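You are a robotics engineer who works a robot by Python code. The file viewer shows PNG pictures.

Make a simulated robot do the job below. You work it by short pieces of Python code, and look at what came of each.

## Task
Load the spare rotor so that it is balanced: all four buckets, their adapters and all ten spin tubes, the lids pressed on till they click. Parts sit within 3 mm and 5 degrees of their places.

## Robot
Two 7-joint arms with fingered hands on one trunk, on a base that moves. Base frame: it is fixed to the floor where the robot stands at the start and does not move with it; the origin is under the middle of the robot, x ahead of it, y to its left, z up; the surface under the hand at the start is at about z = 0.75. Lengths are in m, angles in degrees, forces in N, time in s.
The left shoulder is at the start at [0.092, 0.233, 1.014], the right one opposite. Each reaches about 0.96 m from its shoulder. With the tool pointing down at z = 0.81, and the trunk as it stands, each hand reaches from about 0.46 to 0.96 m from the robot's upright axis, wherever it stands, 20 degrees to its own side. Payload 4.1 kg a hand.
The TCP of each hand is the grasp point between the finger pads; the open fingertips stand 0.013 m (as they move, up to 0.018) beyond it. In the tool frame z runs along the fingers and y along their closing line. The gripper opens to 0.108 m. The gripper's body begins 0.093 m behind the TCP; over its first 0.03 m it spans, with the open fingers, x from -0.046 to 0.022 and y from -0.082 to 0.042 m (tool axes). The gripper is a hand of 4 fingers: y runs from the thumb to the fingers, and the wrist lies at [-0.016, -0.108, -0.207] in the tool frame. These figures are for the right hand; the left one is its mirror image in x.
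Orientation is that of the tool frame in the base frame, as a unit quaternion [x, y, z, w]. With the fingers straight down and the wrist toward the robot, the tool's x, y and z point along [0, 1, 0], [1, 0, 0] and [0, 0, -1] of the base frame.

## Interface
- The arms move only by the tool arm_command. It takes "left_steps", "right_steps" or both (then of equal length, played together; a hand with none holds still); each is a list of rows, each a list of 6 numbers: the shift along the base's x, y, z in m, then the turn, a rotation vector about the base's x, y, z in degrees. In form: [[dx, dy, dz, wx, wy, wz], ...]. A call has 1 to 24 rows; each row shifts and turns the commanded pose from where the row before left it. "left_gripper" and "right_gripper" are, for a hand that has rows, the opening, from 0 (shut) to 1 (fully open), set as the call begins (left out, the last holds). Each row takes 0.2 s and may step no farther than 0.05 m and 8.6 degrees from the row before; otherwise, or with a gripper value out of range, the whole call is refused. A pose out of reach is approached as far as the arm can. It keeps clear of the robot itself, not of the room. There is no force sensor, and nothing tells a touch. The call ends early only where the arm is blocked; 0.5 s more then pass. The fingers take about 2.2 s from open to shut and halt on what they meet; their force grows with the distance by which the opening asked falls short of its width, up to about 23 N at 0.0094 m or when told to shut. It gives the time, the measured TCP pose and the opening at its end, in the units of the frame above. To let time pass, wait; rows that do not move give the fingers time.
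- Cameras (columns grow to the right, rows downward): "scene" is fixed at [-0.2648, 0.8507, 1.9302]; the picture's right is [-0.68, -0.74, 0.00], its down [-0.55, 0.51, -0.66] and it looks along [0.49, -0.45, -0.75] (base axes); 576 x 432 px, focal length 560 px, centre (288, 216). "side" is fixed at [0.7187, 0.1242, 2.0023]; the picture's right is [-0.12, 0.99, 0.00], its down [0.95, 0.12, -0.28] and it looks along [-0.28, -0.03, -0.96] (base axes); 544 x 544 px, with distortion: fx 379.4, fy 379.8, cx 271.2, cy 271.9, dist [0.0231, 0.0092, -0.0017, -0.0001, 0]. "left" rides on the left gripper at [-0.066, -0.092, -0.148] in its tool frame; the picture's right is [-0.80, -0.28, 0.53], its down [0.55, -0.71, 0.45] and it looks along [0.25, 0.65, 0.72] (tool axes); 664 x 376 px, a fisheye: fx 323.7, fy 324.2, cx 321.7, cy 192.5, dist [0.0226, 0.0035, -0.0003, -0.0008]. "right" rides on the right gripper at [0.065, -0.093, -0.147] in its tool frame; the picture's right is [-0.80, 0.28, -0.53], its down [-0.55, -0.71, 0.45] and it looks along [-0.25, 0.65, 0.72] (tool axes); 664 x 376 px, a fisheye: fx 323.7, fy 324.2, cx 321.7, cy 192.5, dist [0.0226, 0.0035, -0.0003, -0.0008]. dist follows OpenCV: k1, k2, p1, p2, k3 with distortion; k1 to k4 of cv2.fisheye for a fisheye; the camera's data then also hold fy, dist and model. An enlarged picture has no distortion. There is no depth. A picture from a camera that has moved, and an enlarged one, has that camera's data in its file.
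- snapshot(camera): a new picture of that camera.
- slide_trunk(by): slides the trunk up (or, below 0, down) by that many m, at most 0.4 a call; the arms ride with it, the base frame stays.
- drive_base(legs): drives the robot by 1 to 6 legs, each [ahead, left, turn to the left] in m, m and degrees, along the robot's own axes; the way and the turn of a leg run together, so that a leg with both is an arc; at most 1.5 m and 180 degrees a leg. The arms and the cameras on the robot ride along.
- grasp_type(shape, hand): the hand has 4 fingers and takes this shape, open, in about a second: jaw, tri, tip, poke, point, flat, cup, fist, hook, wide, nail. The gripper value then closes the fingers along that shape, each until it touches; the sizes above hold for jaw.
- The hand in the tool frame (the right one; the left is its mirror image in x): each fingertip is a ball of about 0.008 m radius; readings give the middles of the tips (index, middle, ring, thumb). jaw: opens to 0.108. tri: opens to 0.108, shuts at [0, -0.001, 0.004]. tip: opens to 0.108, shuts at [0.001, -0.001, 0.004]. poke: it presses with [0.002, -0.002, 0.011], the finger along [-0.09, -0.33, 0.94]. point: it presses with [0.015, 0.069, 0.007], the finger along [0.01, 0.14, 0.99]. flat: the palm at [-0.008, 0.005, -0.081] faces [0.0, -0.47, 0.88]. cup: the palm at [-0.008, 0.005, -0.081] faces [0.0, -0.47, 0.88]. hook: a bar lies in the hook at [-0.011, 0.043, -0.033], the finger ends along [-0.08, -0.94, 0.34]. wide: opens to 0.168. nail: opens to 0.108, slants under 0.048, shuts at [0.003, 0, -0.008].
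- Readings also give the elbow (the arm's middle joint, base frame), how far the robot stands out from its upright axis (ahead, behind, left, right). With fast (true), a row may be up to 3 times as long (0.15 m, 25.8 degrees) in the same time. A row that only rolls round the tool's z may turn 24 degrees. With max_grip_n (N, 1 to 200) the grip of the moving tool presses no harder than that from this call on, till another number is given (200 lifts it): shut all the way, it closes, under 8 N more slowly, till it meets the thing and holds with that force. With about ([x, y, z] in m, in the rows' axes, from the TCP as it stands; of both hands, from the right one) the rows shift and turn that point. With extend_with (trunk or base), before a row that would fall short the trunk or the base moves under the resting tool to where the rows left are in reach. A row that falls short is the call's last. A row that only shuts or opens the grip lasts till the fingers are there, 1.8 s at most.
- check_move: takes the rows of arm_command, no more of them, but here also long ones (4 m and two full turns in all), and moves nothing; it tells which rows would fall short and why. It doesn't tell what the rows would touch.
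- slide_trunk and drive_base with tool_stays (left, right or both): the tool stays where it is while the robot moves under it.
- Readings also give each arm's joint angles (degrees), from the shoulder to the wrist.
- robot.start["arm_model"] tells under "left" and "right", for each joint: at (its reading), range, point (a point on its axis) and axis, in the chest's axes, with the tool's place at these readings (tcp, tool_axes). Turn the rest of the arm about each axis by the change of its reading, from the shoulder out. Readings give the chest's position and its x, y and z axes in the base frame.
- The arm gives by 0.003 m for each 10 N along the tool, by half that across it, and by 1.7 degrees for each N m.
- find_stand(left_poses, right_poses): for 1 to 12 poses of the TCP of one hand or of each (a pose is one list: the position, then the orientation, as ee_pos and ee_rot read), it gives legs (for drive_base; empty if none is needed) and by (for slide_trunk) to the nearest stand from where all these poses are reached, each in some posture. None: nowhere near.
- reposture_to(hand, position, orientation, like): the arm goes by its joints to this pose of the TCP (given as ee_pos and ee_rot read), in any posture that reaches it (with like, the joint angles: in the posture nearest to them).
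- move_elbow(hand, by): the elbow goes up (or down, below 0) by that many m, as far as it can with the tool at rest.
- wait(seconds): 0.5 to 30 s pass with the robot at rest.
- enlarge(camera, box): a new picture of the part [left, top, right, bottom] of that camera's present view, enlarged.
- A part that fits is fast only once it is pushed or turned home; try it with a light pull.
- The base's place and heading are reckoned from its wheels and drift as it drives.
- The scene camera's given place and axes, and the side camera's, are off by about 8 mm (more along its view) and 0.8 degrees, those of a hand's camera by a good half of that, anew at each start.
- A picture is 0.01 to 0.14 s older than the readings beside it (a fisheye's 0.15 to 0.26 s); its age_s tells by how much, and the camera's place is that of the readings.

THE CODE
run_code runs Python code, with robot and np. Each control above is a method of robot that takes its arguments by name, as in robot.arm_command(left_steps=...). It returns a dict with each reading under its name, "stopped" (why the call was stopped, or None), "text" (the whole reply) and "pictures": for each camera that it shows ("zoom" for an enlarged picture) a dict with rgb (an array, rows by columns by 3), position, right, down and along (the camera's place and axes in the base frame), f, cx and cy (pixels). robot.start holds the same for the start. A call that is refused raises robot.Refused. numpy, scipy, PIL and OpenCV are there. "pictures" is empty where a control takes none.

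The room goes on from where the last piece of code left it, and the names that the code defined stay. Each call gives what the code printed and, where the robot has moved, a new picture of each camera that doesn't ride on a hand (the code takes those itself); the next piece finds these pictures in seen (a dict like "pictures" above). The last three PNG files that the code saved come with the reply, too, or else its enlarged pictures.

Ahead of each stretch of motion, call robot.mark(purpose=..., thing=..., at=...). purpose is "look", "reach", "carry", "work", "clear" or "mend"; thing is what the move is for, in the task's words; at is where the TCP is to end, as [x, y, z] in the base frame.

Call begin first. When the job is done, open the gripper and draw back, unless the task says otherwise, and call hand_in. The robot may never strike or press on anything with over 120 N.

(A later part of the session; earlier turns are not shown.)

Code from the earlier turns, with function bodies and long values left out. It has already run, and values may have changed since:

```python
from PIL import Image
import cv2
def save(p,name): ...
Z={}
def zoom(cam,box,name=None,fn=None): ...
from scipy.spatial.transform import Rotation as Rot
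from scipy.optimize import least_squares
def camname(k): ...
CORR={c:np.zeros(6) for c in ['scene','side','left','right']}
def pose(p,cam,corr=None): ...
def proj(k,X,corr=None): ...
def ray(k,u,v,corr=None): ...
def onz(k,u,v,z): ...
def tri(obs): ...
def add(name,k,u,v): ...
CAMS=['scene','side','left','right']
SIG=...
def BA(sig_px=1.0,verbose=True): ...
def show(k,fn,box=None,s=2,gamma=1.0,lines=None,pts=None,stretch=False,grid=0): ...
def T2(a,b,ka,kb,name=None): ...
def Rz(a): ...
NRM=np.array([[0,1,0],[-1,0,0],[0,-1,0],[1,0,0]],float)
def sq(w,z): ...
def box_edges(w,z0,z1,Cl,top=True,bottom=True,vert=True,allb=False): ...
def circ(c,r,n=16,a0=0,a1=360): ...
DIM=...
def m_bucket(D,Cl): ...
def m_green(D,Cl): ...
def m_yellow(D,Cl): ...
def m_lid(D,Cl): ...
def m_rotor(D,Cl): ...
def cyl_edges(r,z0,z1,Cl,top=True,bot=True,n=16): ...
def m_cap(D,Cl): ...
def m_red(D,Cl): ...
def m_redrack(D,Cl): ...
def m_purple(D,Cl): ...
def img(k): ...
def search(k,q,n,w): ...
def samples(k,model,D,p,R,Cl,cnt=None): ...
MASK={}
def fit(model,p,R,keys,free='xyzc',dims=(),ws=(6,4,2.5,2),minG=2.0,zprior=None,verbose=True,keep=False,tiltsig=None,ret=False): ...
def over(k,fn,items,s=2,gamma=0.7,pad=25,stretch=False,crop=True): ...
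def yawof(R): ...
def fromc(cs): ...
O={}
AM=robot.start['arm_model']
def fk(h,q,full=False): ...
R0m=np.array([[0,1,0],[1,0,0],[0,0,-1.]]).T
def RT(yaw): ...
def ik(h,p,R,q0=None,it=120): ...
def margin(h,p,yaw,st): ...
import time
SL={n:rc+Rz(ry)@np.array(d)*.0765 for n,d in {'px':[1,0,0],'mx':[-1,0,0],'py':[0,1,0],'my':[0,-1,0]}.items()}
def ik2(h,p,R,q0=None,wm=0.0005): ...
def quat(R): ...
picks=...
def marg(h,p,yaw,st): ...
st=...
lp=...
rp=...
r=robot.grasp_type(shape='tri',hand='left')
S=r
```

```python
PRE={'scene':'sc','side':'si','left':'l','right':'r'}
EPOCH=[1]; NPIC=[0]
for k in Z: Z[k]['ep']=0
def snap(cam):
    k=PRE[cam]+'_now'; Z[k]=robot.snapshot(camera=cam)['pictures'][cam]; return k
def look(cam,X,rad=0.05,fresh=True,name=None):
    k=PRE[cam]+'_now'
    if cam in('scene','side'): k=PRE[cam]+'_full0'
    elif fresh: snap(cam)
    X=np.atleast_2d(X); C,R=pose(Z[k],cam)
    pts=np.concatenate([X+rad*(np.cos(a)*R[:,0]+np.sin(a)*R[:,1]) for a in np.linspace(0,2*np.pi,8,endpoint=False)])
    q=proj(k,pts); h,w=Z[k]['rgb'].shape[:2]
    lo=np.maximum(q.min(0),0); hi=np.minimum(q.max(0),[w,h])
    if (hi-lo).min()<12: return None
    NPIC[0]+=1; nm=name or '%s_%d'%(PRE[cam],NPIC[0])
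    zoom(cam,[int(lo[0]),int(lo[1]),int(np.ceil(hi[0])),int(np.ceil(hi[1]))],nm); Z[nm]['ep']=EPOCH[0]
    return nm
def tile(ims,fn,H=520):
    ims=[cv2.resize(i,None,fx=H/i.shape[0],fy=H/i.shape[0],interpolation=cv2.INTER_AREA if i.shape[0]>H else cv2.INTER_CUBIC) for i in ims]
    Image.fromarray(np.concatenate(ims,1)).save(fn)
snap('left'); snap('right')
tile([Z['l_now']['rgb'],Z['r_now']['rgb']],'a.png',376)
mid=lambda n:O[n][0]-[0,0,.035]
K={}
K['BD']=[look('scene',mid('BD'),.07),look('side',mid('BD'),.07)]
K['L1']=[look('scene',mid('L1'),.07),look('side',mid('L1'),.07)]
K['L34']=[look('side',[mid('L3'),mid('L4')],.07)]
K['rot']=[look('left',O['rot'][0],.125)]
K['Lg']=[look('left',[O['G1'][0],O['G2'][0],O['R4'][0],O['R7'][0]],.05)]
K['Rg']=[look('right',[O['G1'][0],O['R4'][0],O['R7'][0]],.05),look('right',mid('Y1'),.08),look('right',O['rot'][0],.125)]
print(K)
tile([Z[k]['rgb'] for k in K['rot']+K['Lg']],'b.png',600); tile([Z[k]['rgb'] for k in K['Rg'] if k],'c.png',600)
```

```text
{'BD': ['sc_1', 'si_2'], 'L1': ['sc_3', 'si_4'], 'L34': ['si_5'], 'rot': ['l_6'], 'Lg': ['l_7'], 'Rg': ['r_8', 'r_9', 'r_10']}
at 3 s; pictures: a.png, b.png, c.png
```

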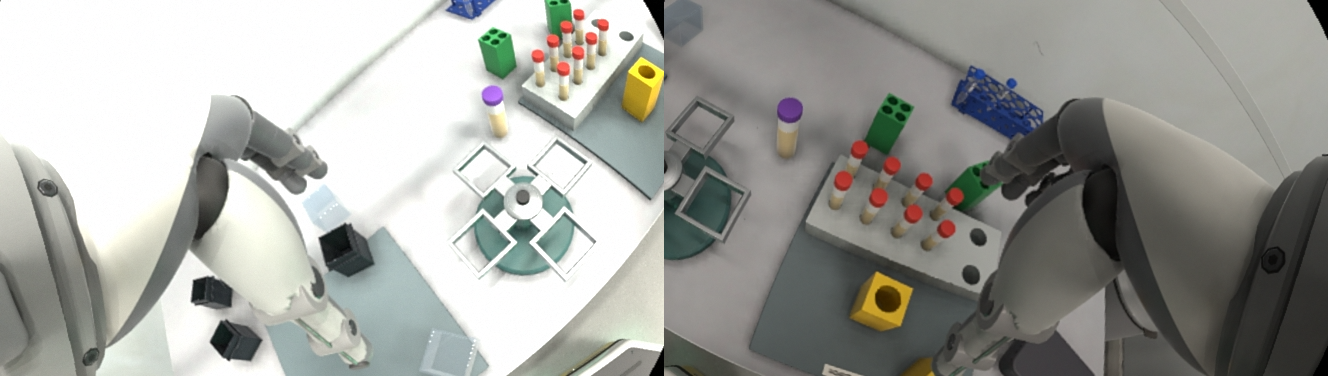

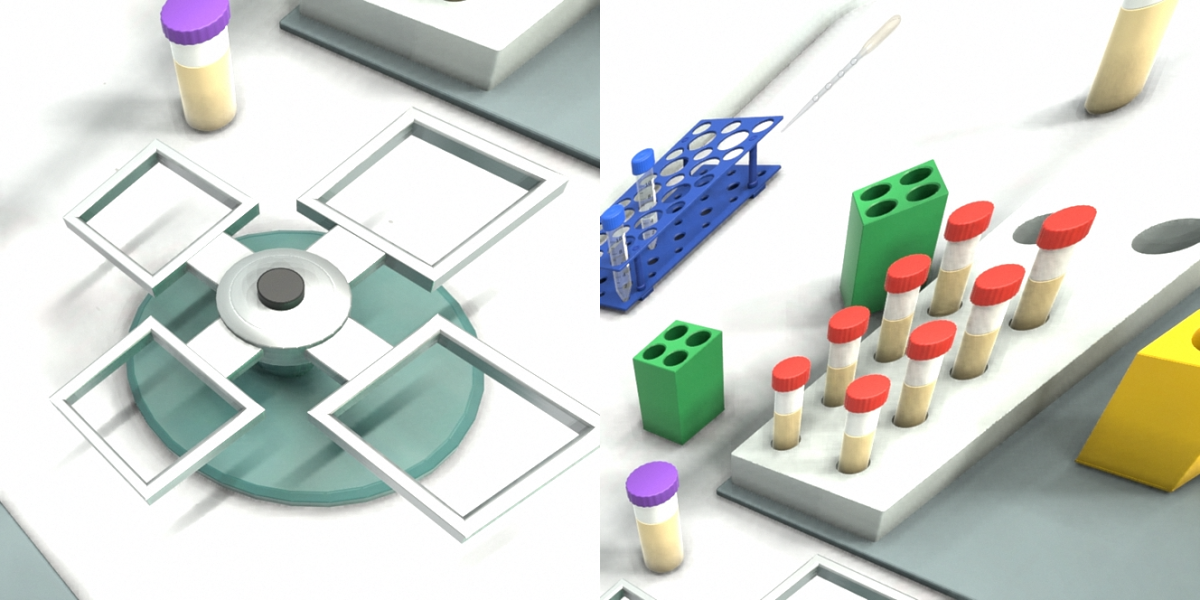

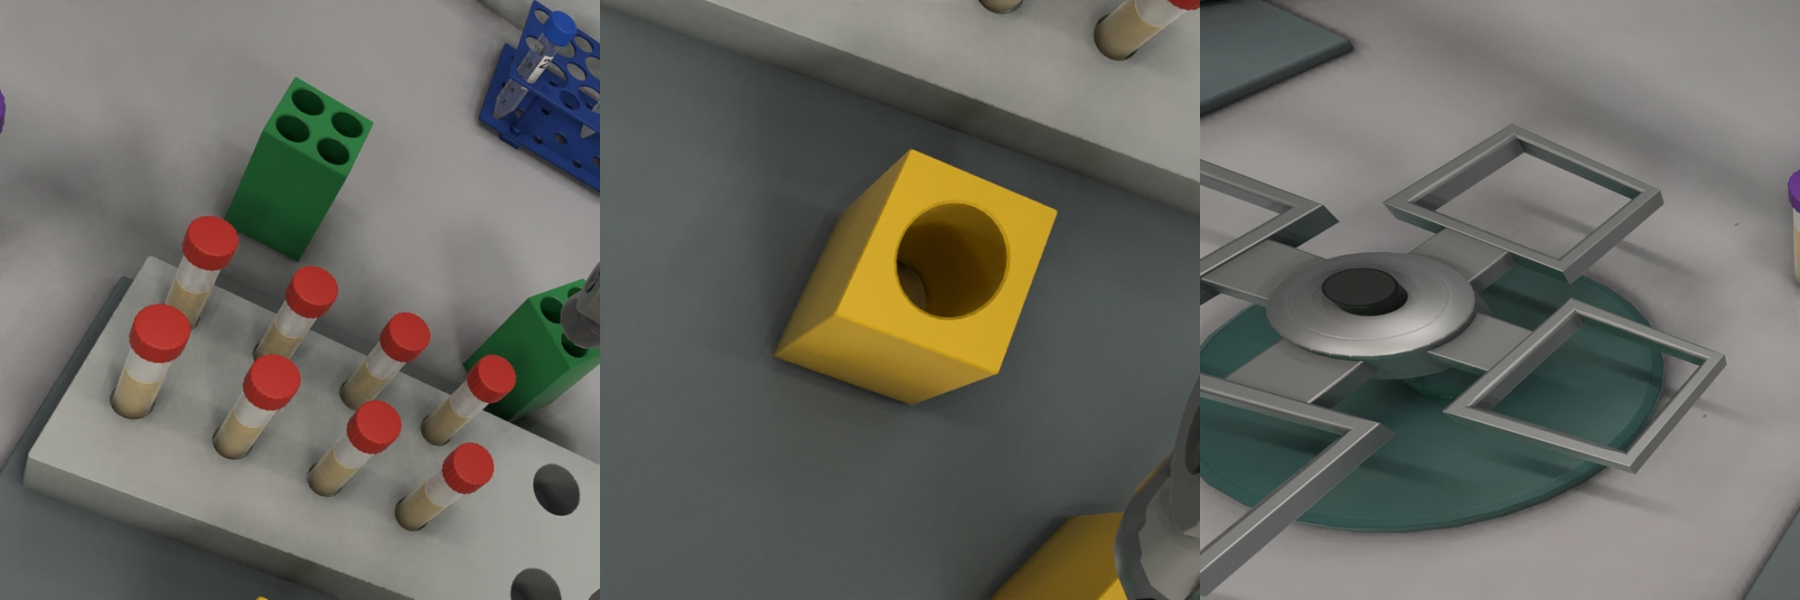

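```python
BASE=np.zeros(3); SHOT={}
def shotid(p,cam): return (cam,)+tuple(np.round(p['position'],4))
def pose(p,cam,corr=None):
    c=(corr or CORR)[cam]
    if 'R0' not in p:
        R=np.array([p['right'],p['down'],p['along']]).T
        U,_,Vt=np.linalg.svd(R); p['R0']=U@Vt; p['sid']=shotid(p,cam)
    R=p['R0']; C=np.array(p['position'])+R@c[:3]; R=R@cv2.Rodrigues(np.array(c[3:]))[0]
    if cam in('scene','side') or p.get('ep',1)==0:
        Q=cv2.Rodrigues(np.array([0,0,BASE[2]]))[0]; C=Q@C+[BASE[0],BASE[1],0]; R=Q@R
    s=SHOT.get(p['sid'])
    if s is not None: C=C+s[:3]; R=cv2.Rodrigues(np.array(s[3:]))[0]@R
    return C,R
MODEL=lambda n:{'B':m_bucket,'G':m_green,'Y':m_yellow,'L':m_lid,'r':m_rotor,'R':m_redrack,'P':m_purple}[n[0]]
OBS=[]   # (object, picture)
def addobs(ns,ks):
    for n in ns:
        for k in ks:
            if k and (n,k) not in OBS: OBS.append((n,k))
reds=['R%d'%i for i in range(8)]
addobs(['BA','BB','BC'],['sc_buck','si_buck']); addobs(['BD'],K['BD']); addobs(['L1'],K['L1']+['l_lid']); addobs(['L3','L4'],['sc_lids']+K['L34'])
addobs(['L2'],['l_rotor','si_lid2']); addobs(['G1','G2'],['sc_tubes','si_tubes','r_tubes','l_tubes','l_7']); addobs(['G1'],['r_8'])
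addobs(reds,['sc_tubes2','si_tubes','r_tubes','r_8','l_7']); addobs(['Y1','Y2'],['sc_yel','si_yel']); addobs(['Y1'],['r_9'])
addobs(['rot'],['sc_rotor','si_rotor','l_rotor','l_6','r_10']); addobs(['P1'],['sc_p1','si_p1','l_7']); addobs(['P2'],['sc_p2','si_p2'])
K['l2']=[look('left',mid('BD'),.07),look('left',mid('L2'),.07)]
addobs(['BD'],K['l2'][:1]); addobs(['L2'],K['l2'][1:])
G={n:np.r_[O[n][0],np.radians(yawof(O[n][1]))] for n in O}
ZREL={'BA':('bh',0),'BB':('bh',0),'BC':('bh',0),'BD':('bh',1),'G1':('ah',0),'G2':('ah',0),'Y1':('ah',1),'Y2':('ah',1),'L1':('lh',0),'L3':('lh',0),'L4':('lh',0),'L2':('lh',1)}
TAB=np.array([.753,.006])
GD=['bw','bh','fw','fz','aw','ah','hp','hr','yr','lw','lh','Fo','Fr','cr','ch','tr','pr','ph','ptr']
MD={'B':['bw','bh','fw','fz'],'G':['aw','ah','hp','hr'],'Y':['aw','ah','yr'],'L':['lw','lh'],'r':['Fo','Fr'],'R':['cr','ch','tr'],'P':['pr','ph','ptr']}
EXTRA=[]
def GBA(ws=(4,3,2,2),verbose=True,fixdims=False):
    for n,k in OBS:
        pose(Z[k],camname(k))
        if camname(k) in('left','right'): SHOT.setdefault(Z[k]['sid'],np.zeros(6))
    DV=np.array([DIM[d] for d in GD])
    blocks=[(CORR[c],SIG[c]) for c in CAMS]+[(BASE,np.array([.004,.004,np.radians(.5)])),(TAB,None),(DV,None)]+[(s,np.r_[[.0004]*3,[np.radians(.08)]*3]) for s in SHOT.values()]+[(g,None) for g in G.values()]
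    off={}; N=0
    for a,_ in blocks: off[id(a)]=N; N+=len(a)
    def sync(): DIM.update({d:float(v) for d,v in zip(GD,DV)})
    for w in ws:
        data=[]
        for n,k in OBS:
            p,R=G[n][:3],Rz(np.degrees(G[n][3])); Cl=R.T@(pose(Z[k],camname(k))[0]-p)
            X,dX,cnt=samples(k,MODEL(n),DIM,p,R,Cl)
            q=proj(k,X); tg=proj(k,X+dX*1e-3)-q; tg/=np.linalg.norm(tg,axis=1)[:,None]+1e-12; nn=np.c_[tg[:,1],-tg[:,0]]
            t,Gm=search(k,q,nn,w); h,wd=Z[k]['rgb'].shape[:2]
            ok=(Gm>(1 if n[0]=='L' else 2))&(q[:,0]>3)&(q[:,1]>3)&(q[:,0]<wd-3)&(q[:,1]<h-3)
            if ok.sum()>5: data.append((n,k,Cl,cnt,q+t[:,None]*nn,nn,ok))
        for it in range(3):
            H=np.eye(N)*1.0; b=np.zeros(N); stats=[]
            for n,k,Cl,cnt,e,nn,ok in data:
                def loc():
                    try: return samples(k,MODEL(n),DIM,np.zeros(3),np.eye(3),Cl,cnt)[0]
                    except Exception: return Xl
                Xl=None; Xl=loc()
                if Xl is None or len(Xl)!=len(e): continue
                def res(Xl): return ((proj(k,Xl@cv2.Rodrigues(np.array([0,0,G[n][3]]))[0].T+G[n][:3])-e)*nn).sum(1)[ok]
                r0=res(Xl); J=[]; I=[]
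                for a in [CORR[camname(k)],BASE,G[n]]+([SHOT[Z[k]['sid']]] if Z[k]['sid'] in SHOT else []):
                    for j in range(len(a)):
                        a[j]+=1e-5; J.append((res(Xl)-r0)/1e-5); a[j]-=1e-5; I.append(off[id(a)]+j)
                if not fixdims:
                  for d in MD[n[0]]:
                    DIM[d]+=1e-6; X2=loc(); DIM[d]-=1e-6
                    if len(X2)==len(Xl): J.append((res(X2)-r0)/1e-6); I.append(off[id(DV)]+GD.index(d))
                J=np.array(J).T; W=1/(1+(r0/max(.5,w/4))**2)/0.6**2*min(1,15/len(r0))
                H[np.ix_(I,I)]+=J.T@(J*W[:,None]); b[I]+=J.T@(W*r0); stats.append((n,k,round(float((np.abs(r0)<1).mean()),2)))
            for a,s in blocks:
                if s is not None:
                    i=np.arange(len(a))+off[id(a)]; H[i,i]+=1/s**2; b[i]+=a/s**2
            def lin(I,c,r,s):
                c=np.array(c,float); H[np.ix_(I,I)]+=np.outer(c,c)/s**2; b[I]+=c*r/s**2
            for n,(d,m) in ZREL.items():
                lin([off[id(G[n])]+2,off[id(DV)]+GD.index(d),off[id(TAB)],off[id(TAB)]+1],[1,-1,-1,-m],G[n][2]-DIM[d]-TAB[0]-m*TAB[1],.0002)
            for a,c in [(reds[i],reds[0]) for i in range(1,8)]+[('P2','P1')]:
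                lin([off[id(G[a])]+2,off[id(G[c])]+2],[1,-1],G[a][2]-G[c][2],.0002)
            for n,j,v,s in EXTRA: lin([off[id(G[n])]+j],[1],G[n][j]-v,s)
            if fixdims:
                i=np.arange(len(DV))+off[id(DV)]; H[i,i]+=1e12
            dx=-np.linalg.solve(H,b)
            for a,_ in blocks: a+=dx[off[id(a)]:off[id(a)]+len(a)]
            sync()
    sd=np.sqrt(np.diag(np.linalg.inv(H)))
    if verbose:
        for c in CAMS: print(c,(CORR[c][:3]*1000).round(1),np.degrees(CORR[c][3:]).round(2),'sd',(sd[off[id(CORR[c])]:][:3]*1000).round(1))
        print('base',BASE,'table',TAB,'rot',G['rot'],'sd',sd[off[id(G['rot'])]:][:3])
        print('poor',[s for s in stats if s[2]<.6])
def og(n): return G[n][:3].copy(),Rz(np.degrees(G[n][3]))
t=time.time(); GBA(ws=(14,10,6,4,3,2,2)); print(time.time()-t)
print({d:round(v*1000,1) for d,v in DIM.items()})
for n in G: print(n,G[n][:3],np.degrees(G[n][3]).round(1))
tile([over('l_6',None,[(m_rotor,*og('rot'))]),over('r_10',None,[(m_rotor,*og('rot'))])],'a.png',700)
```

```text
scene [-5.5 -4.   0.5] [-0.44 -0.45 -0.02] sd [3.2 2.6 5.8]
side [2.2 2.1 9.2] [ 0.07 -0.44  0.04] sd [2.1 2.4 4.1]
left [-1.9  3.2 -3.4] [-0.37 -0.33  0.18] sd [2.  1.9 2.4]
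right [3.3 2.2 3. ] [-0.23 -0.19 -0.02] sd [2.1 2.1 2.7]
base [-0.0017 -0.0006  0.0021] table [0.753  0.0082] rot [0.4038 0.0737 0.8361 0.1693] sd [0.0023 0.0019 0.0032]
poor [('BB', 'sc_buck', 0.53), ('L2', 'l_rotor', 0.54)]
8.937171220779419
{'bw': 50.7, 'bh': 78.8, 'fw': 59.4, 'fz': 63.1, 'ft': 3.0, 'aw': 45.7, 'ah': 83.6, 'hp': 22.4, 'hr': 8.7, 'yr': 15.2, 'lw': 59.0, 'lh': 55.3, 'Fo': 65.5, 'Fi': 55.5, 'Fr': 76.5, 'cr': 10.1, 'ch': 11.5, 'tr': 7.9, 'tl': 100.0, 'pr': 16.7, 'ph': 11.5, 'ptr': 14.4, 'pl': 110.0}
BA [0.4617 0.6152 0.8317] 37.1
BB [0.594  0.5676 0.8318] -10.3
BC [0.5905 0.6658 0.8318] -16.0
G1 [ 0.6864 -0.1027  0.8368] 8.6
G2 [ 0.6785 -0.2745  0.8366] -32.9
Y1 [ 0.4359 -0.2243  0.8448] 5.8
rot [0.4038 0.0737 0.8361] 9.7
L1 [0.6236 0.3465 0.8081] 8.8
L3 [0.2785 0.6123 0.8083] 33.5
L4 [0.2207 0.6962 0.8083] -12.1
L2 [0.2914 0.2552 0.8165] -41.5
BD [0.5075 0.3331 0.84  ] -4.3
P1 [0.5645 0.0025 0.856 ] -0.1
P2 [ 0.7073 -0.4784  0.8558] 5.5
Y2 [ 0.3761 -0.3232  0.8447] -26.4
R0 [ 0.5706 -0.1044  0.8637] -0.3
R1 [ 0.5782 -0.1495  0.8638] -0.8
R2 [ 0.586  -0.1946  0.8638] 2.1
R3 [ 0.5938 -0.2396  0.8637] 2.9
R4 [ 0.5215 -0.1128  0.8637] -2.2
R5 [ 0.5293 -0.1579  0.8637] -4.9
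R6 [ 0.537  -0.203   0.8637] -5.7
R7 [ 0.5447 -0.248   0.8636] -1.3
at 3 s; pictures: a.png
```

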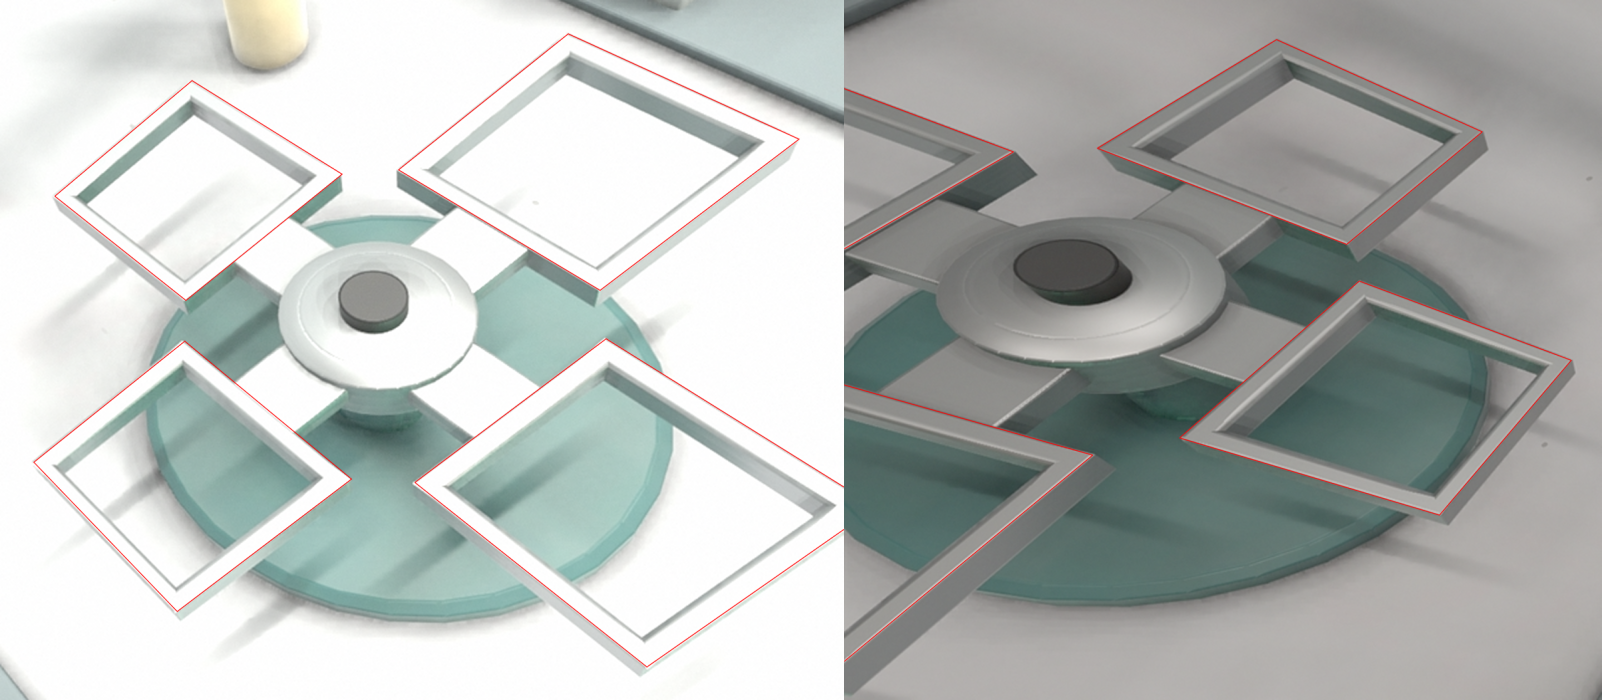

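```python
DIM.update(bw=.0522,bh=.0755,fw=.0595,fz=.0605)
for n in ['BA','BB','BC','BD']: G[n][2]=TAB[0]+.0755+(.008 if n=='BD' else 0)
GBA(ws=(3,3,2,2),verbose=False); print({d:round(DIM[d]*1000,1) for d in MD['B']},TAB,G['BD'])
def cur(h): return np.array(S[h+'_ee_pos'],float),Rot.from_quat(S[h+'_ee_rot']).as_matrix()
def plan(p0,R0,wps,R1=None,rad=0.05,vmax=0.045,v0=0.014,v1=0.008,acc=0.014,turn=(0,1),wmax=8.0):
    Pn=[np.array(p0,float)]+[np.array(w,float) for w in wps]; pts=[Pn[0]]
    for i in range(1,len(Pn)-1):
        a,b,c=Pn[i-1:i+2]; la,lc=np.linalg.norm(b-a),np.linalg.norm(c-b)
        rr=rad[i-1] if hasattr(rad,'__len__') else rad
        s=b+(a-b)/la*min(rr,la*(0.9 if i==1 else .5)); e=b+(c-b)/lc*min(rr,lc*(0.9 if i==len(Pn)-2 else .5))
        for t in np.linspace(0,1,12): pts.append((1-t)**2*s+2*t*(1-t)*b+t*t*e)
    pts.append(Pn[-1]); pts=np.array(pts); L=np.r_[0,np.cumsum(np.linalg.norm(np.diff(pts,axis=0),axis=1))]
    rv=Rot.from_matrix((R0 if R1 is None else R1)@R0.T).as_rotvec(degrees=True); ang=np.linalg.norm(rv)
    s=np.linspace(0,max(L[-1],1e-5),400); u=np.clip((s/s[-1]-turn[0])/(turn[1]-turn[0]),0,1); u=0.5*u+0.5*u*u*(3-2*u)
    v=np.minimum(vmax,np.minimum(np.sqrt(v0**2+2*acc*s),np.sqrt(v1**2+2*acc*(s[-1]-s))))
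    dt=np.maximum(np.diff(s)/(0.5*(v[1:]+v[:-1])),np.diff(u)*ang/wmax); T=np.r_[0,np.cumsum(dt)]
    n=max(1,int(np.ceil(T[-1]-1e-6))); tt=np.linspace(0,T[-1],n+1); si=np.interp(tt,T,s); ui=np.interp(tt,T,u)
    X=np.stack([np.interp(si,L,pts[:,j]) for j in range(3)],1)
    return [[*map(float,d),*map(float,rv*du)] for d,du in zip(np.diff(X,axis=0),np.diff(ui))]
LOG=[]
def run(h,rows,grip=None,**kw):
    global S
    for i in range(0,len(rows),24):
        a={h+'_steps':rows[i:i+24]}
        if grip is not None and i==0: a[h+'_gripper']=float(grip)
        S=robot.arm_command(**a,**kw); LOG.append(S['text'])
        if S['stopped']: print('STOPPED',S['stopped']); print(S['text']); raise RuntimeError('stopped')
    return S
def state(h):
    p,R=cur(h); e=Rot.from_matrix(R@R0m.T).as_euler('xyz',degrees=True)
    print('t',S['time_s'],h,p,'rpy',e.round(2),'open',S[h+'_opening'],'q',S[h+'_joint angles'],'elbow',S[h+'_elbow'])
def go(h,wps,R1=None,grip=None,check=True,kw={},**k):
    p,R=cur(h)
    if R1 is not None and np.isscalar(R1): R1=RT(R1)
    rows=plan(p,R,wps,R1,**k)
    if check and len(rows)<=24:
        c=robot.check_move(**{h+'_steps':rows})['text']
        if 'every row is in reach' not in c: print(c); raise RuntimeError('reach')
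    run(h,rows,grip,**kw); state(h)
    e=cur(h)[0]-wps[-1]
    if np.linalg.norm(e)>.0012: print('  off by',e*1000)
p,R=og('BD')
robot.mark(purpose='reach',thing='bucket',at=[*map(float,p)])
go('left',[p+[0,0,.11],p+[0,0,.035]],yawof(R),grip=0.72,turn=(0,.8))
print(S['text'])
k1=look('left',p-[0,0,.02],.075); k2=look('scene',p,.08); k3=look('side',p,.08)
tile([over(k,None,[(m_bucket,*og('BD'))],crop=False,s=1) for k in (k1,k2,k3)],'a.png',600)
```

```text
{'bw': 52.2, 'bh': 76.7, 'fw': 59.3, 'fz': 61.8} [0.7533 0.0082] [ 0.5072  0.3331  0.8382 -0.0726]
t 5.7 left [0.5056 0.3314 0.8745] rpy [-0.08 -0.08 -3.81] open 0.0784 q [63.6, 74.8, -44.4, 93.9, -105.8, 71.5, -150.5] elbow [0.1392, 0.5547, 1.0203]
  off by [-1.5771 -1.6551  1.2504]
time_s: 5.7
left_ee_pos: [0.5056, 0.3314, 0.8745]
left_ee_rot: [0.73, 0.683, 0.0, 0.001]
left_opening: 0.0784
left_shape: tri
left_fingertips: [[-0.0085, 0.0475, 0.0047], [0.01, 0.0459, 0.004], [0.027, -0.0081, -0.0584], [0.0047, -0.046, 0.0033]]
left_joint angles: [63.6, 74.8, -44.4, 93.9, -105.8, 71.5, -150.5]
left_elbow: [0.1392, 0.5547, 1.0203]
right_ee_pos: [0.4259, -0.2223, 1.0431]
right_ee_rot: [0.706, 0.708, 0.0, 0.0]
right_opening: 0.1077
right_shape: jaw
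right_fingertips: [[0.0095, 0.0609, 0.0035], [-0.0099, 0.0619, 0.0042], [-0.0278, 0.0616, -0.0003], [-0.0073, -0.0611, 0.0013]]
right_joint angles: [83.8, 67.4, -37.0, 101.4, -103.1, 101.2, -132.3]
right_elbow: [0.1948, -0.5064, 1.092]
left joints allow a turn about the tool's z of: [10.0, -340.0]
trunk travel left (down, up): [-0.5, 0.44]
robot x, y, heading: [-0.1578, 0.002, 0.4]
stands out: [0.746, 0.289, 0.631, 0.585]
chest position: [-0.1564, 0.0002, 0.9914]
chest axes: [[1.0, 0.0033, -0.0041], [-0.0033, 1.0, -0.0004], [0.0041, 0.0004, 1.0]]
at 6 s; pictures: scene, side, a.png
```

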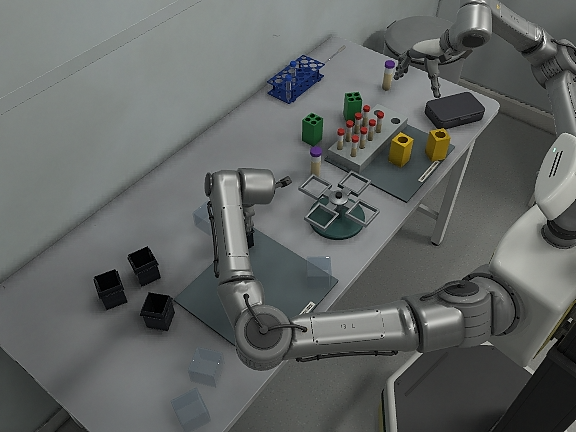

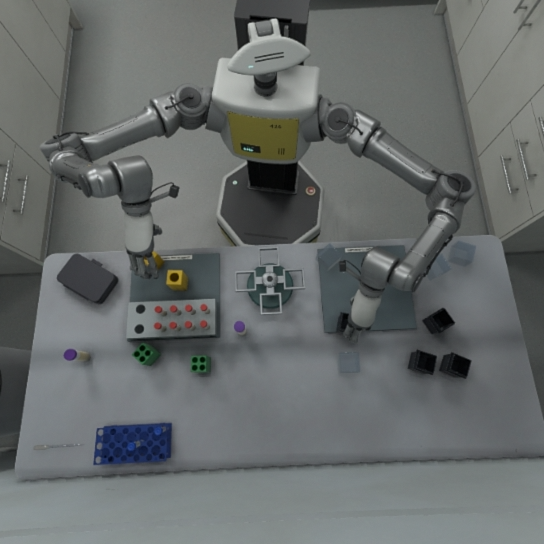

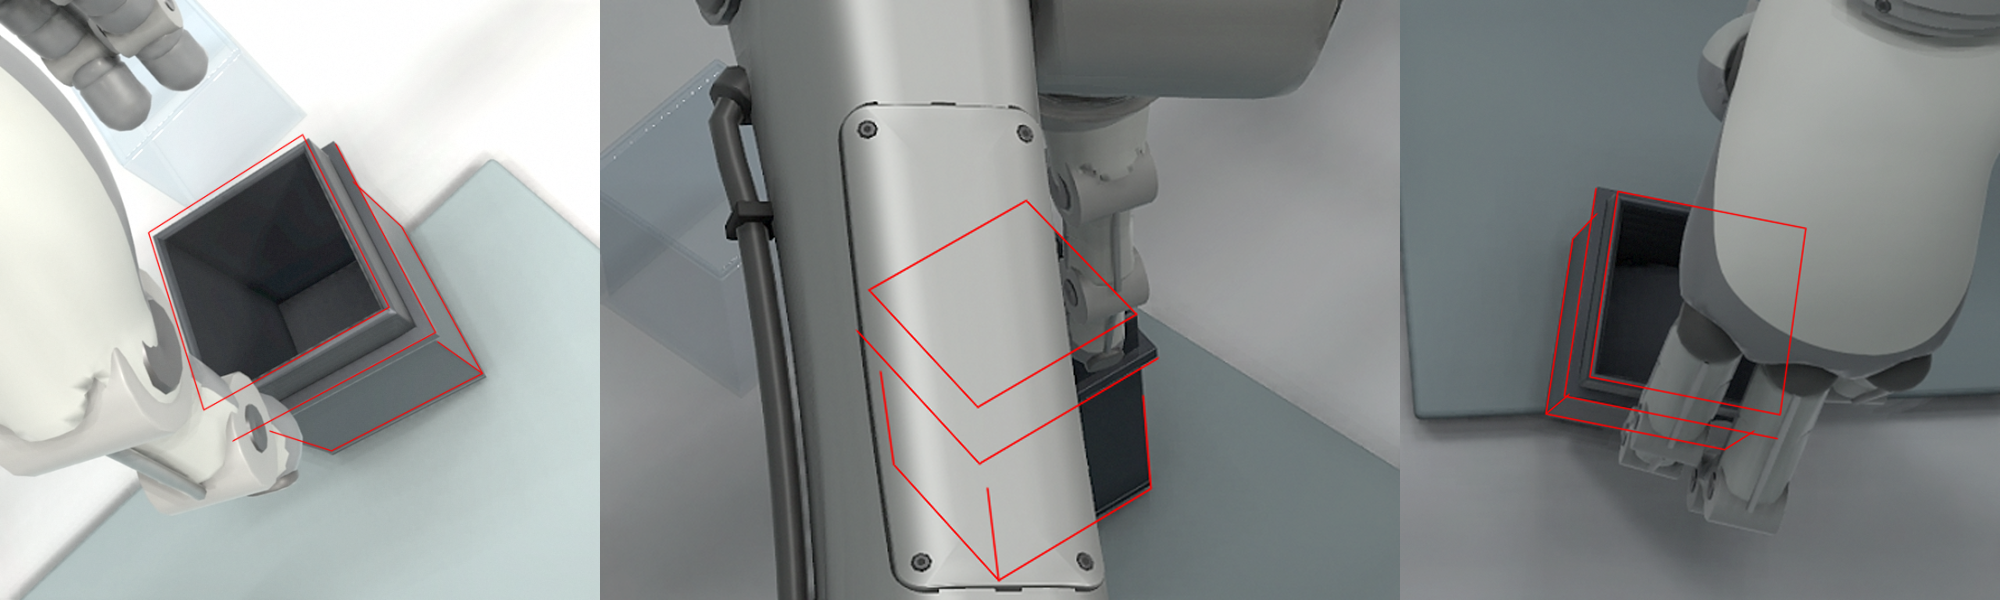

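```python
def tips(h):
    p,R=cur(h); return np.array(S[h+'_fingertips'])@R.T+p
def ball(k,X,r=.008):
    C,_=pose(Z[k],camname(k)); d=X-C; d/=np.linalg.norm(d); a=np.cross(d,[0,0,1]); a/=np.linalg.norm(a); b=np.cross(d,a)
    return [X+r*(np.cos(t)*a+np.sin(t)*b) for t in np.linspace(0,2*np.pi,25)]
pf,Rf=fit(m_bucket,*og('BD'),[k1],ws=(10,6,4,2,2),dims=('bw','fw','fz'))
print(pf-og('BD')[0])
ka=look('left',tips('left')[:2],.02); kb=look('side',tips('left')[:2],.03); kc=look('scene',tips('left')[3],.03); kd=look('left',tips('left')[3],.025)
tile([show(k,None,s=1,lines=[ball(k,X) for X in tips('left')]) for k in (ka,kd)],'a.png',700)
tile([show(k,None,s=1.5,gamma=.7,lines=[ball(k,X) for X in tips('left')]) for k in (kb,kc)],'b.png',700)
over(k1,'c.png',[(m_bucket,pf,Rf)],gamma=.6)
```

```text
m_bucket [0.5001 0.3297 0.8492] [ 0.    0.   -4.25] {'bw': 47.45, 'fw': 57.25, 'fz': 67.26} n 219 inl 0.94
[-0.0071 -0.0034  0.011 ]
at 6 s; pictures: a.png, b.png, c.png
```

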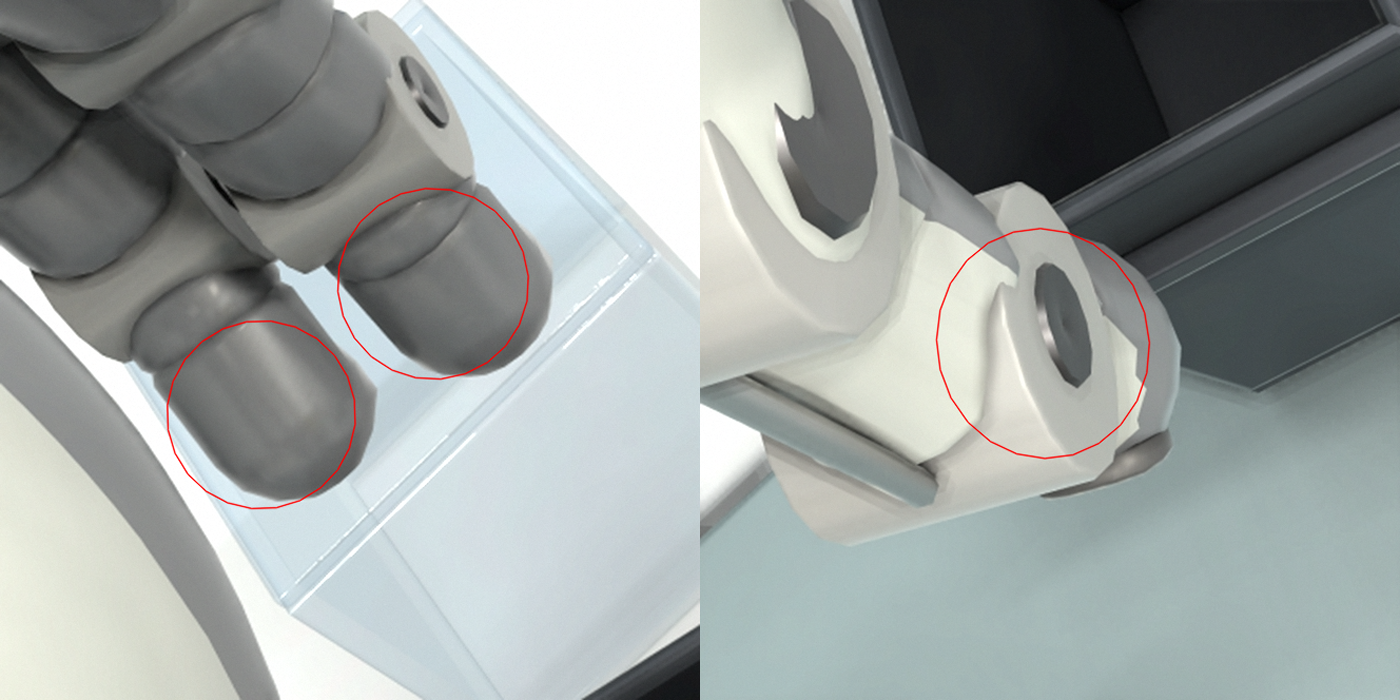

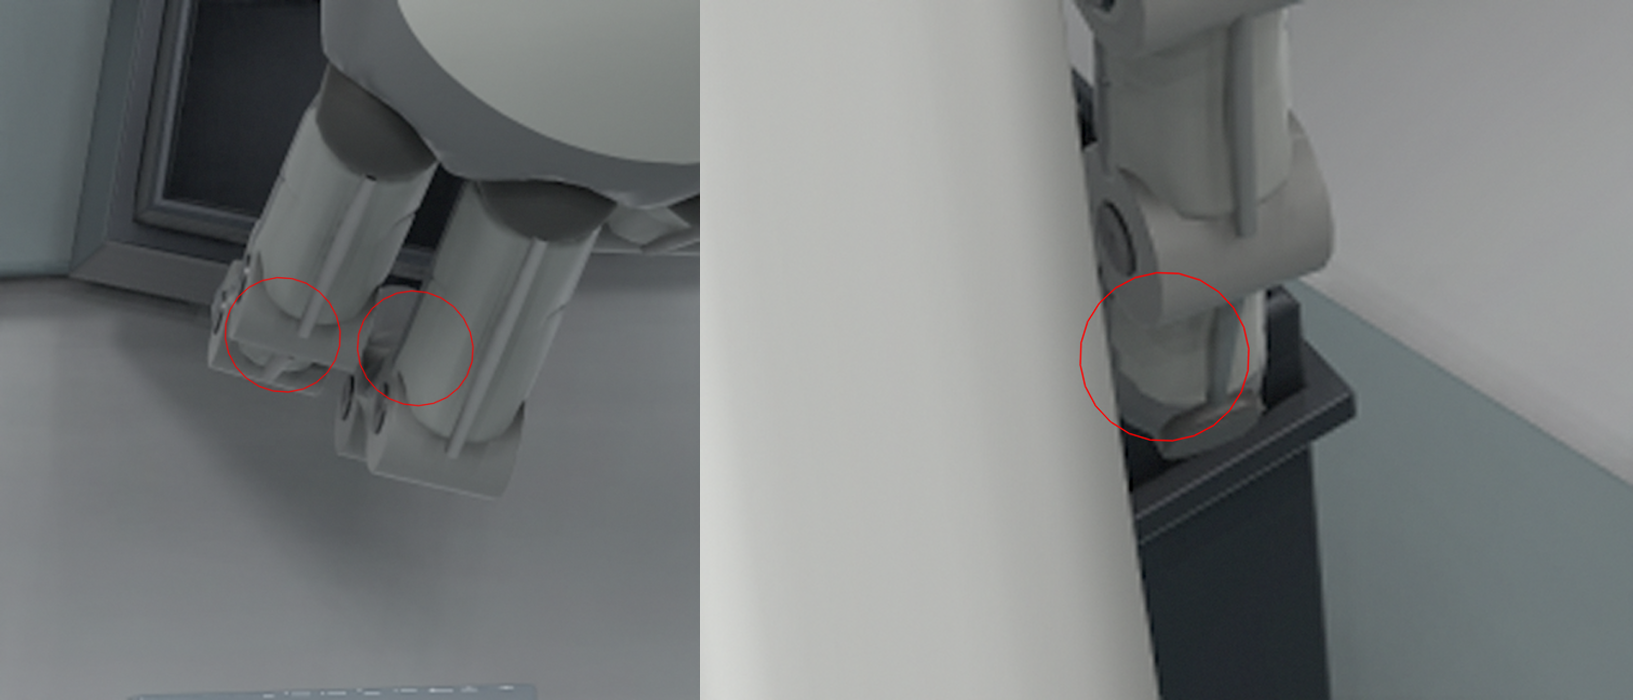

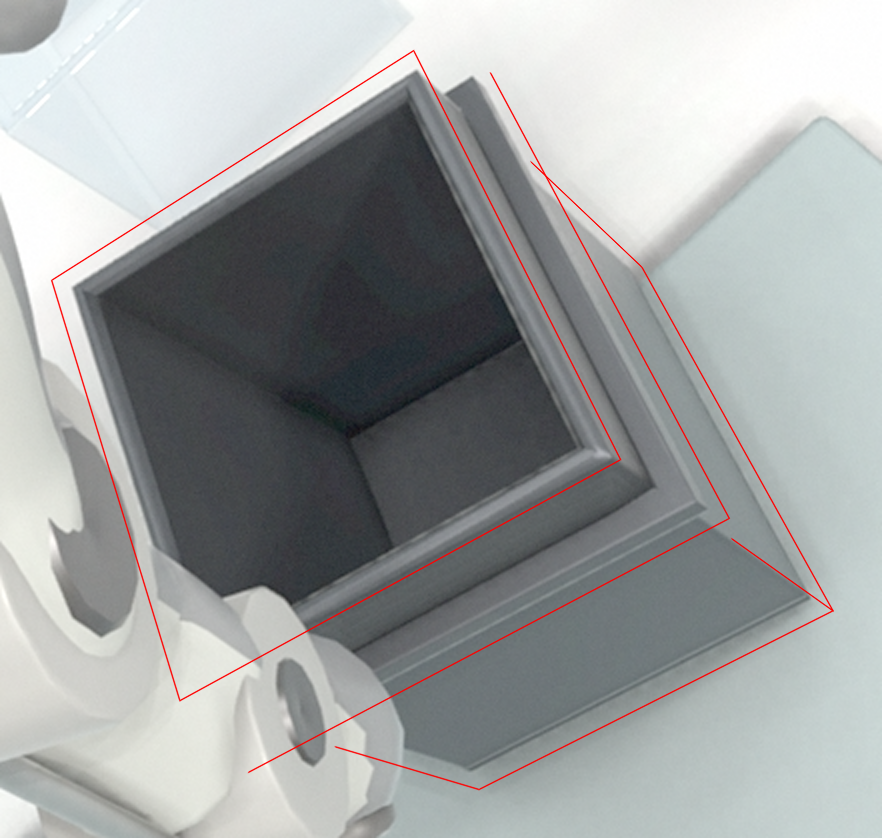

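```python
def m_bucket(D,Cl):
    z0=-D['bh']; fz=z0+D['fz']; E=[]
    top=sq(D['bw']-.0012,-0.0003); t=sq(D['fw'],fz); u=sq(D['fw'],fz-D['ft']); c=sq(D['bw'],fz)
    for i in range(4):
        j=(i+1)%4; d=NRM[i]@(Cl-t[i])
        if d>0.01*(Cl[2]-fz):
            E.append((u[i],u[j]))
            if Cl[2]<0.4: E.append((c[i],c[j]))
        elif d>-0.12*(Cl[2]-fz): E.append((t[i],t[j]))
        elif d<-0.3*(Cl[2]-fz): E.append((top[i],top[j]))
    E+=box_edges(D['bw'],z0,fz-.025,Cl,top=False)
    return E
import inspect
HOOK=[]
src=inspect.getsource(GBA) if False else None
def GBA(ws=(4,3,2,2),verbose=True,fixdims=False):
    for n,k in OBS:
        pose(Z[k],camname(k))
        if camname(k) in('left','right'): SHOT.setdefault(Z[k]['sid'],np.zeros(6))
    DV=np.array([DIM[d] for d in GD])
    blocks=[(CORR[c],SIG[c]) for c in CAMS]+[(BASE,np.array([.004,.004,np.radians(.5)])),(TAB,None),(DV,None)]+[(s,np.r_[[.0004]*3,[np.radians(.08)]*3]) for s in SHOT.values()]+[(g,None) for g in G.values()]
    off={}; N=0
    for a,_ in blocks: off[id(a)]=N; N+=len(a)
    def sync(): DIM.update({d:float(v) for d,v in zip(GD,DV)})
    for w in ws:
        data=[]
        for n,k in OBS:
            p,R=G[n][:3],Rz(np.degrees(G[n][3])); Cl=R.T@(pose(Z[k],camname(k))[0]-p)
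            X,dX,cnt=samples(k,MODEL(n),DIM,p,R,Cl)
            q=proj(k,X); tg=proj(k,X+dX*1e-3)-q; tg/=np.linalg.norm(tg,axis=1)[:,None]+1e-12; nn=np.c_[tg[:,1],-tg[:,0]]
            sc=max(1,Z[k]['f']/np.linalg.norm(Cl)/2500)
            t,Gm=search(k,q,nn,round(w*sc)); h,wd=Z[k]['rgb'].shape[:2]
            ok=(Gm>(1 if n[0]=='L' else 2))&(q[:,0]>3)&(q[:,1]>3)&(q[:,0]<wd-3)&(q[:,1]<h-3)
            if k in MASK: ok&=MASK[k](q,X)
            if ok.sum()>5: data.append((n,k,Cl,cnt,q+t[:,None]*nn,nn/sc,ok))
        for it in range(3):
            H=np.eye(N)*1.0; b=np.zeros(N); stats=[]
            for n,k,Cl,cnt,e,nn,ok in data:
                def loc():
                    try: return samples(k,MODEL(n),DIM,np.zeros(3),np.eye(3),Cl,cnt)[0]
                    except Exception: return Xl
                Xl=None; Xl=loc()
                if Xl is None or len(Xl)!=len(e): continue
                def res(Xl): return ((proj(k,Xl@cv2.Rodrigues(np.array([0,0,G[n][3]]))[0].T+G[n][:3])-e)*nn).sum(1)[ok]
                r0=res(Xl); J=[]; I=[]
                for a in [CORR[camname(k)],BASE,G[n]]+([SHOT[Z[k]['sid']]] if Z[k]['sid'] in SHOT else []):
                    for j in range(len(a)):
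                        a[j]+=1e-5; J.append((res(Xl)-r0)/1e-5); a[j]-=1e-5; I.append(off[id(a)]+j)
                if not fixdims:
                  for d in MD[n[0]]:
                    DIM[d]+=1e-6; X2=loc(); DIM[d]-=1e-6
                    if len(X2)==len(Xl): J.append((res(X2)-r0)/1e-6); I.append(off[id(DV)]+GD.index(d))
                J=np.array(J).T; W=1/(1+(r0/max(.5,w/4))**2)/0.6**2*min(1,15/len(r0))
                H[np.ix_(I,I)]+=J.T@(J*W[:,None]); b[I]+=J.T@(W*r0); stats.append((n,k,round(float((np.abs(r0)<1).mean()),2)))
            for fn,arrs in HOOK:
                r0=fn(); J=[]; I=[]
                for a in arrs:
                    for j in range(len(a)):
                        a[j]+=1e-5; J.append((fn()-r0)/1e-5); a[j]-=1e-5; I.append(off[id(a)]+j)
                J=np.array(J).T; H[np.ix_(I,I)]+=J.T@J; b[I]+=J.T@r0
            for a,s in blocks:
                if s is not None:
                    i=np.arange(len(a))+off[id(a)]; H[i,i]+=1/s**2; b[i]+=a/s**2
            def lin(I,c,r,s):
                c=np.array(c,float); H[np.ix_(I,I)]+=np.outer(c,c)/s**2; b[I]+=c*r/s**2
            for n,(d,m) in ZREL.items():
                lin([off[id(G[n])]+2,off[id(DV)]+GD.index(d),off[id(TAB)],off[id(TAB)]+1],[1,-1,-1,-m],G[n][2]-DIM[d]-TAB[0]-m*TAB[1],.0002)
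            for a,c in [(reds[i],reds[0]) for i in range(1,8)]+[('P2','P1')]:
                lin([off[id(G[a])]+2,off[id(G[c])]+2],[1,-1],G[a][2]-G[c][2],.0002)
            if fixdims:
                i=np.arange(len(DV))+off[id(DV)]; H[i,i]+=1e12
            dx=-np.linalg.solve(H,b)
            for a,_ in blocks: a+=dx[off[id(a)]:off[id(a)]+len(a)]
            sync()
    sd=np.sqrt(np.diag(np.linalg.inv(H)))
    if verbose:
        for c in CAMS: print(c,(CORR[c][:3]*1000).round(1),np.degrees(CORR[c][3:]).round(2),'sd',(sd[off[id(CORR[c])]:][:3]*1000).round(1))
        print('base',BASE,'table',TAB,'rot',G['rot'],'sd',sd[off[id(G['rot'])]:][:3])
        print('poor',[s for s in stats if s[2]<.6]); print('hooks',[fn().round(1) for fn,_ in HOOK])
def tiphook(k,X,uv,dirn,sp=.0004,sa=.0012):
    cam=camname(k); d=np.array(dirn,float); d/=np.linalg.norm(d); pose(Z[k],cam)
    p=dict(Z[k]); p['sid']=None; kk=k+'t'; Z[kk]=p
    mm=np.linalg.norm(pose(p,cam)[0]-X)/p['f']
    def fn():
        e=(proj(kk,X)[0]-uv)*mm
        return np.array([(e[0]*d[1]-e[1]*d[0])/sp,e@d/sa])
    HOOK.append((fn,[CORR[cam]]))
tp=tips('left'); s_=664/700
tiphook(ka,tp[1],np.array([285,408])*s_,(.55,.83)); tiphook(ka,tp[0],np.array([463,286])*s_,(.55,.83))
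kr=look('right',tips('right')[:2],.02)
show(kr,'b.png',s=1,gamma=.7,lines=[ball(kr,X) for X in tips('right')])
kl1=look('left',mid('L1'),.06); krot=look('left',O['rot'][0],.12)
addobs(['BD'],[k1]); addobs(['rot'],[krot])
GBA(ws=(5,4,3,2,2)); print({d:round(DIM[d]*1000,1) for d in MD['B']},G['BD'])
tile([over(k1,None,[(m_bucket,*og('BD'))],gamma=.6),over(krot,None,[(m_rotor,*og('rot'))])],'a.png',700)
```

```text
scene [-6.3 -5.1  0.4] [-0.45 -0.44 -0.13] sd [2.8 1.3 2.7]
side [4.8 3.7 8.9] [ 0.18 -0.5   0.  ] sd [1. 2. 2.]
left [-4.   3.3 -4.1] [-0.39 -0.35  0.11] sd [0.6 0.7 2.1]
right [2.8 0.1 1. ] [-0.19 -0.25 -0.11] sd [1.3 1.1 2. ]
base [-0.0025 -0.0008  0.0033] table [0.7564 0.0082] rot [0.403  0.0754 0.8389 0.1718] sd [0.0016 0.0007 0.0018]
poor []
hooks [array([-0. ,  0.1]), array([-0.1, -0.6])]
{'bw': 52.3, 'bh': 76.5, 'fw': 58.9, 'fz': 60.5} [ 0.5061  0.3343  0.841  -0.0707]
at 6 s; pictures: b.png, a.png
```

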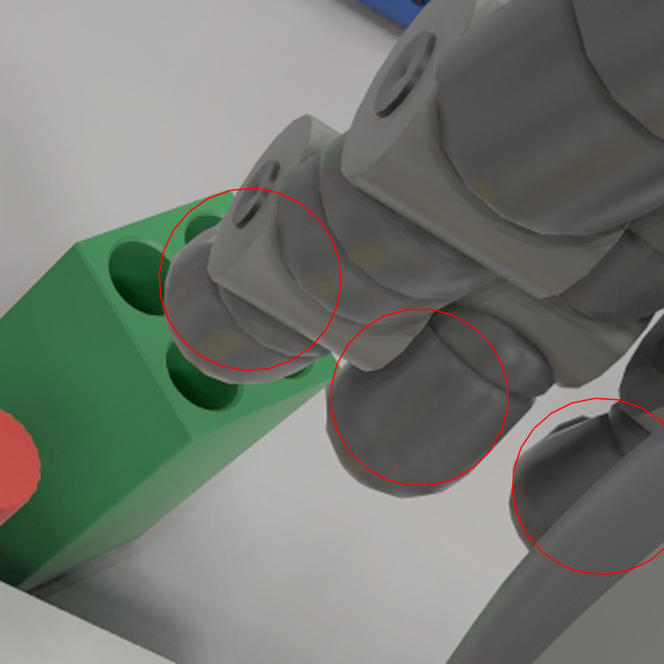

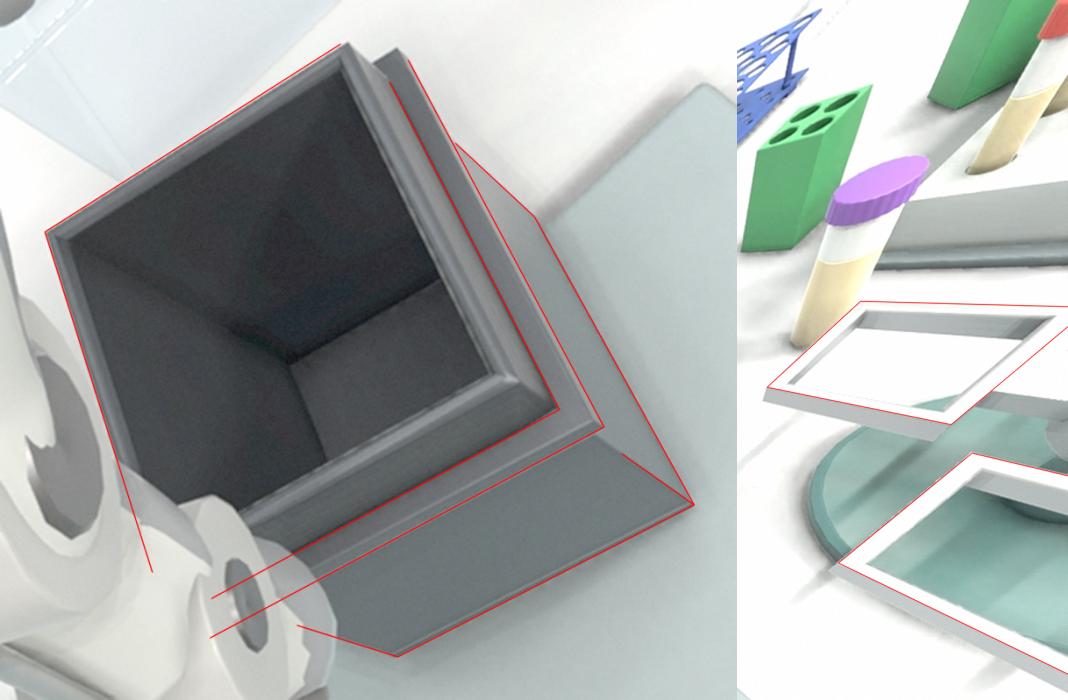

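```python
tp=tips('right'); tiphook(kr,tp[1],np.array([416,405]),(-.65,.76))
GBA(ws=(2,2),verbose=False); print(TAB)
ke=look('scene',tips('right'),.015); kf=look('side',tips('right')[3],.03)
tile([show(kc,None,s=1.5,gamma=.7,lines=[ball(kc,X) for X in tips('left')]),show(kd,None,s=1,lines=[ball(kd,X) for X in tips('left')])],'a.png',700)
show(ke,'b.png',s=2.5,gamma=.7,lines=[ball(ke,X) for X in tips('right')])
```

```text
[0.7571 0.0082]
at 6 s; pictures: a.png, b.png
```

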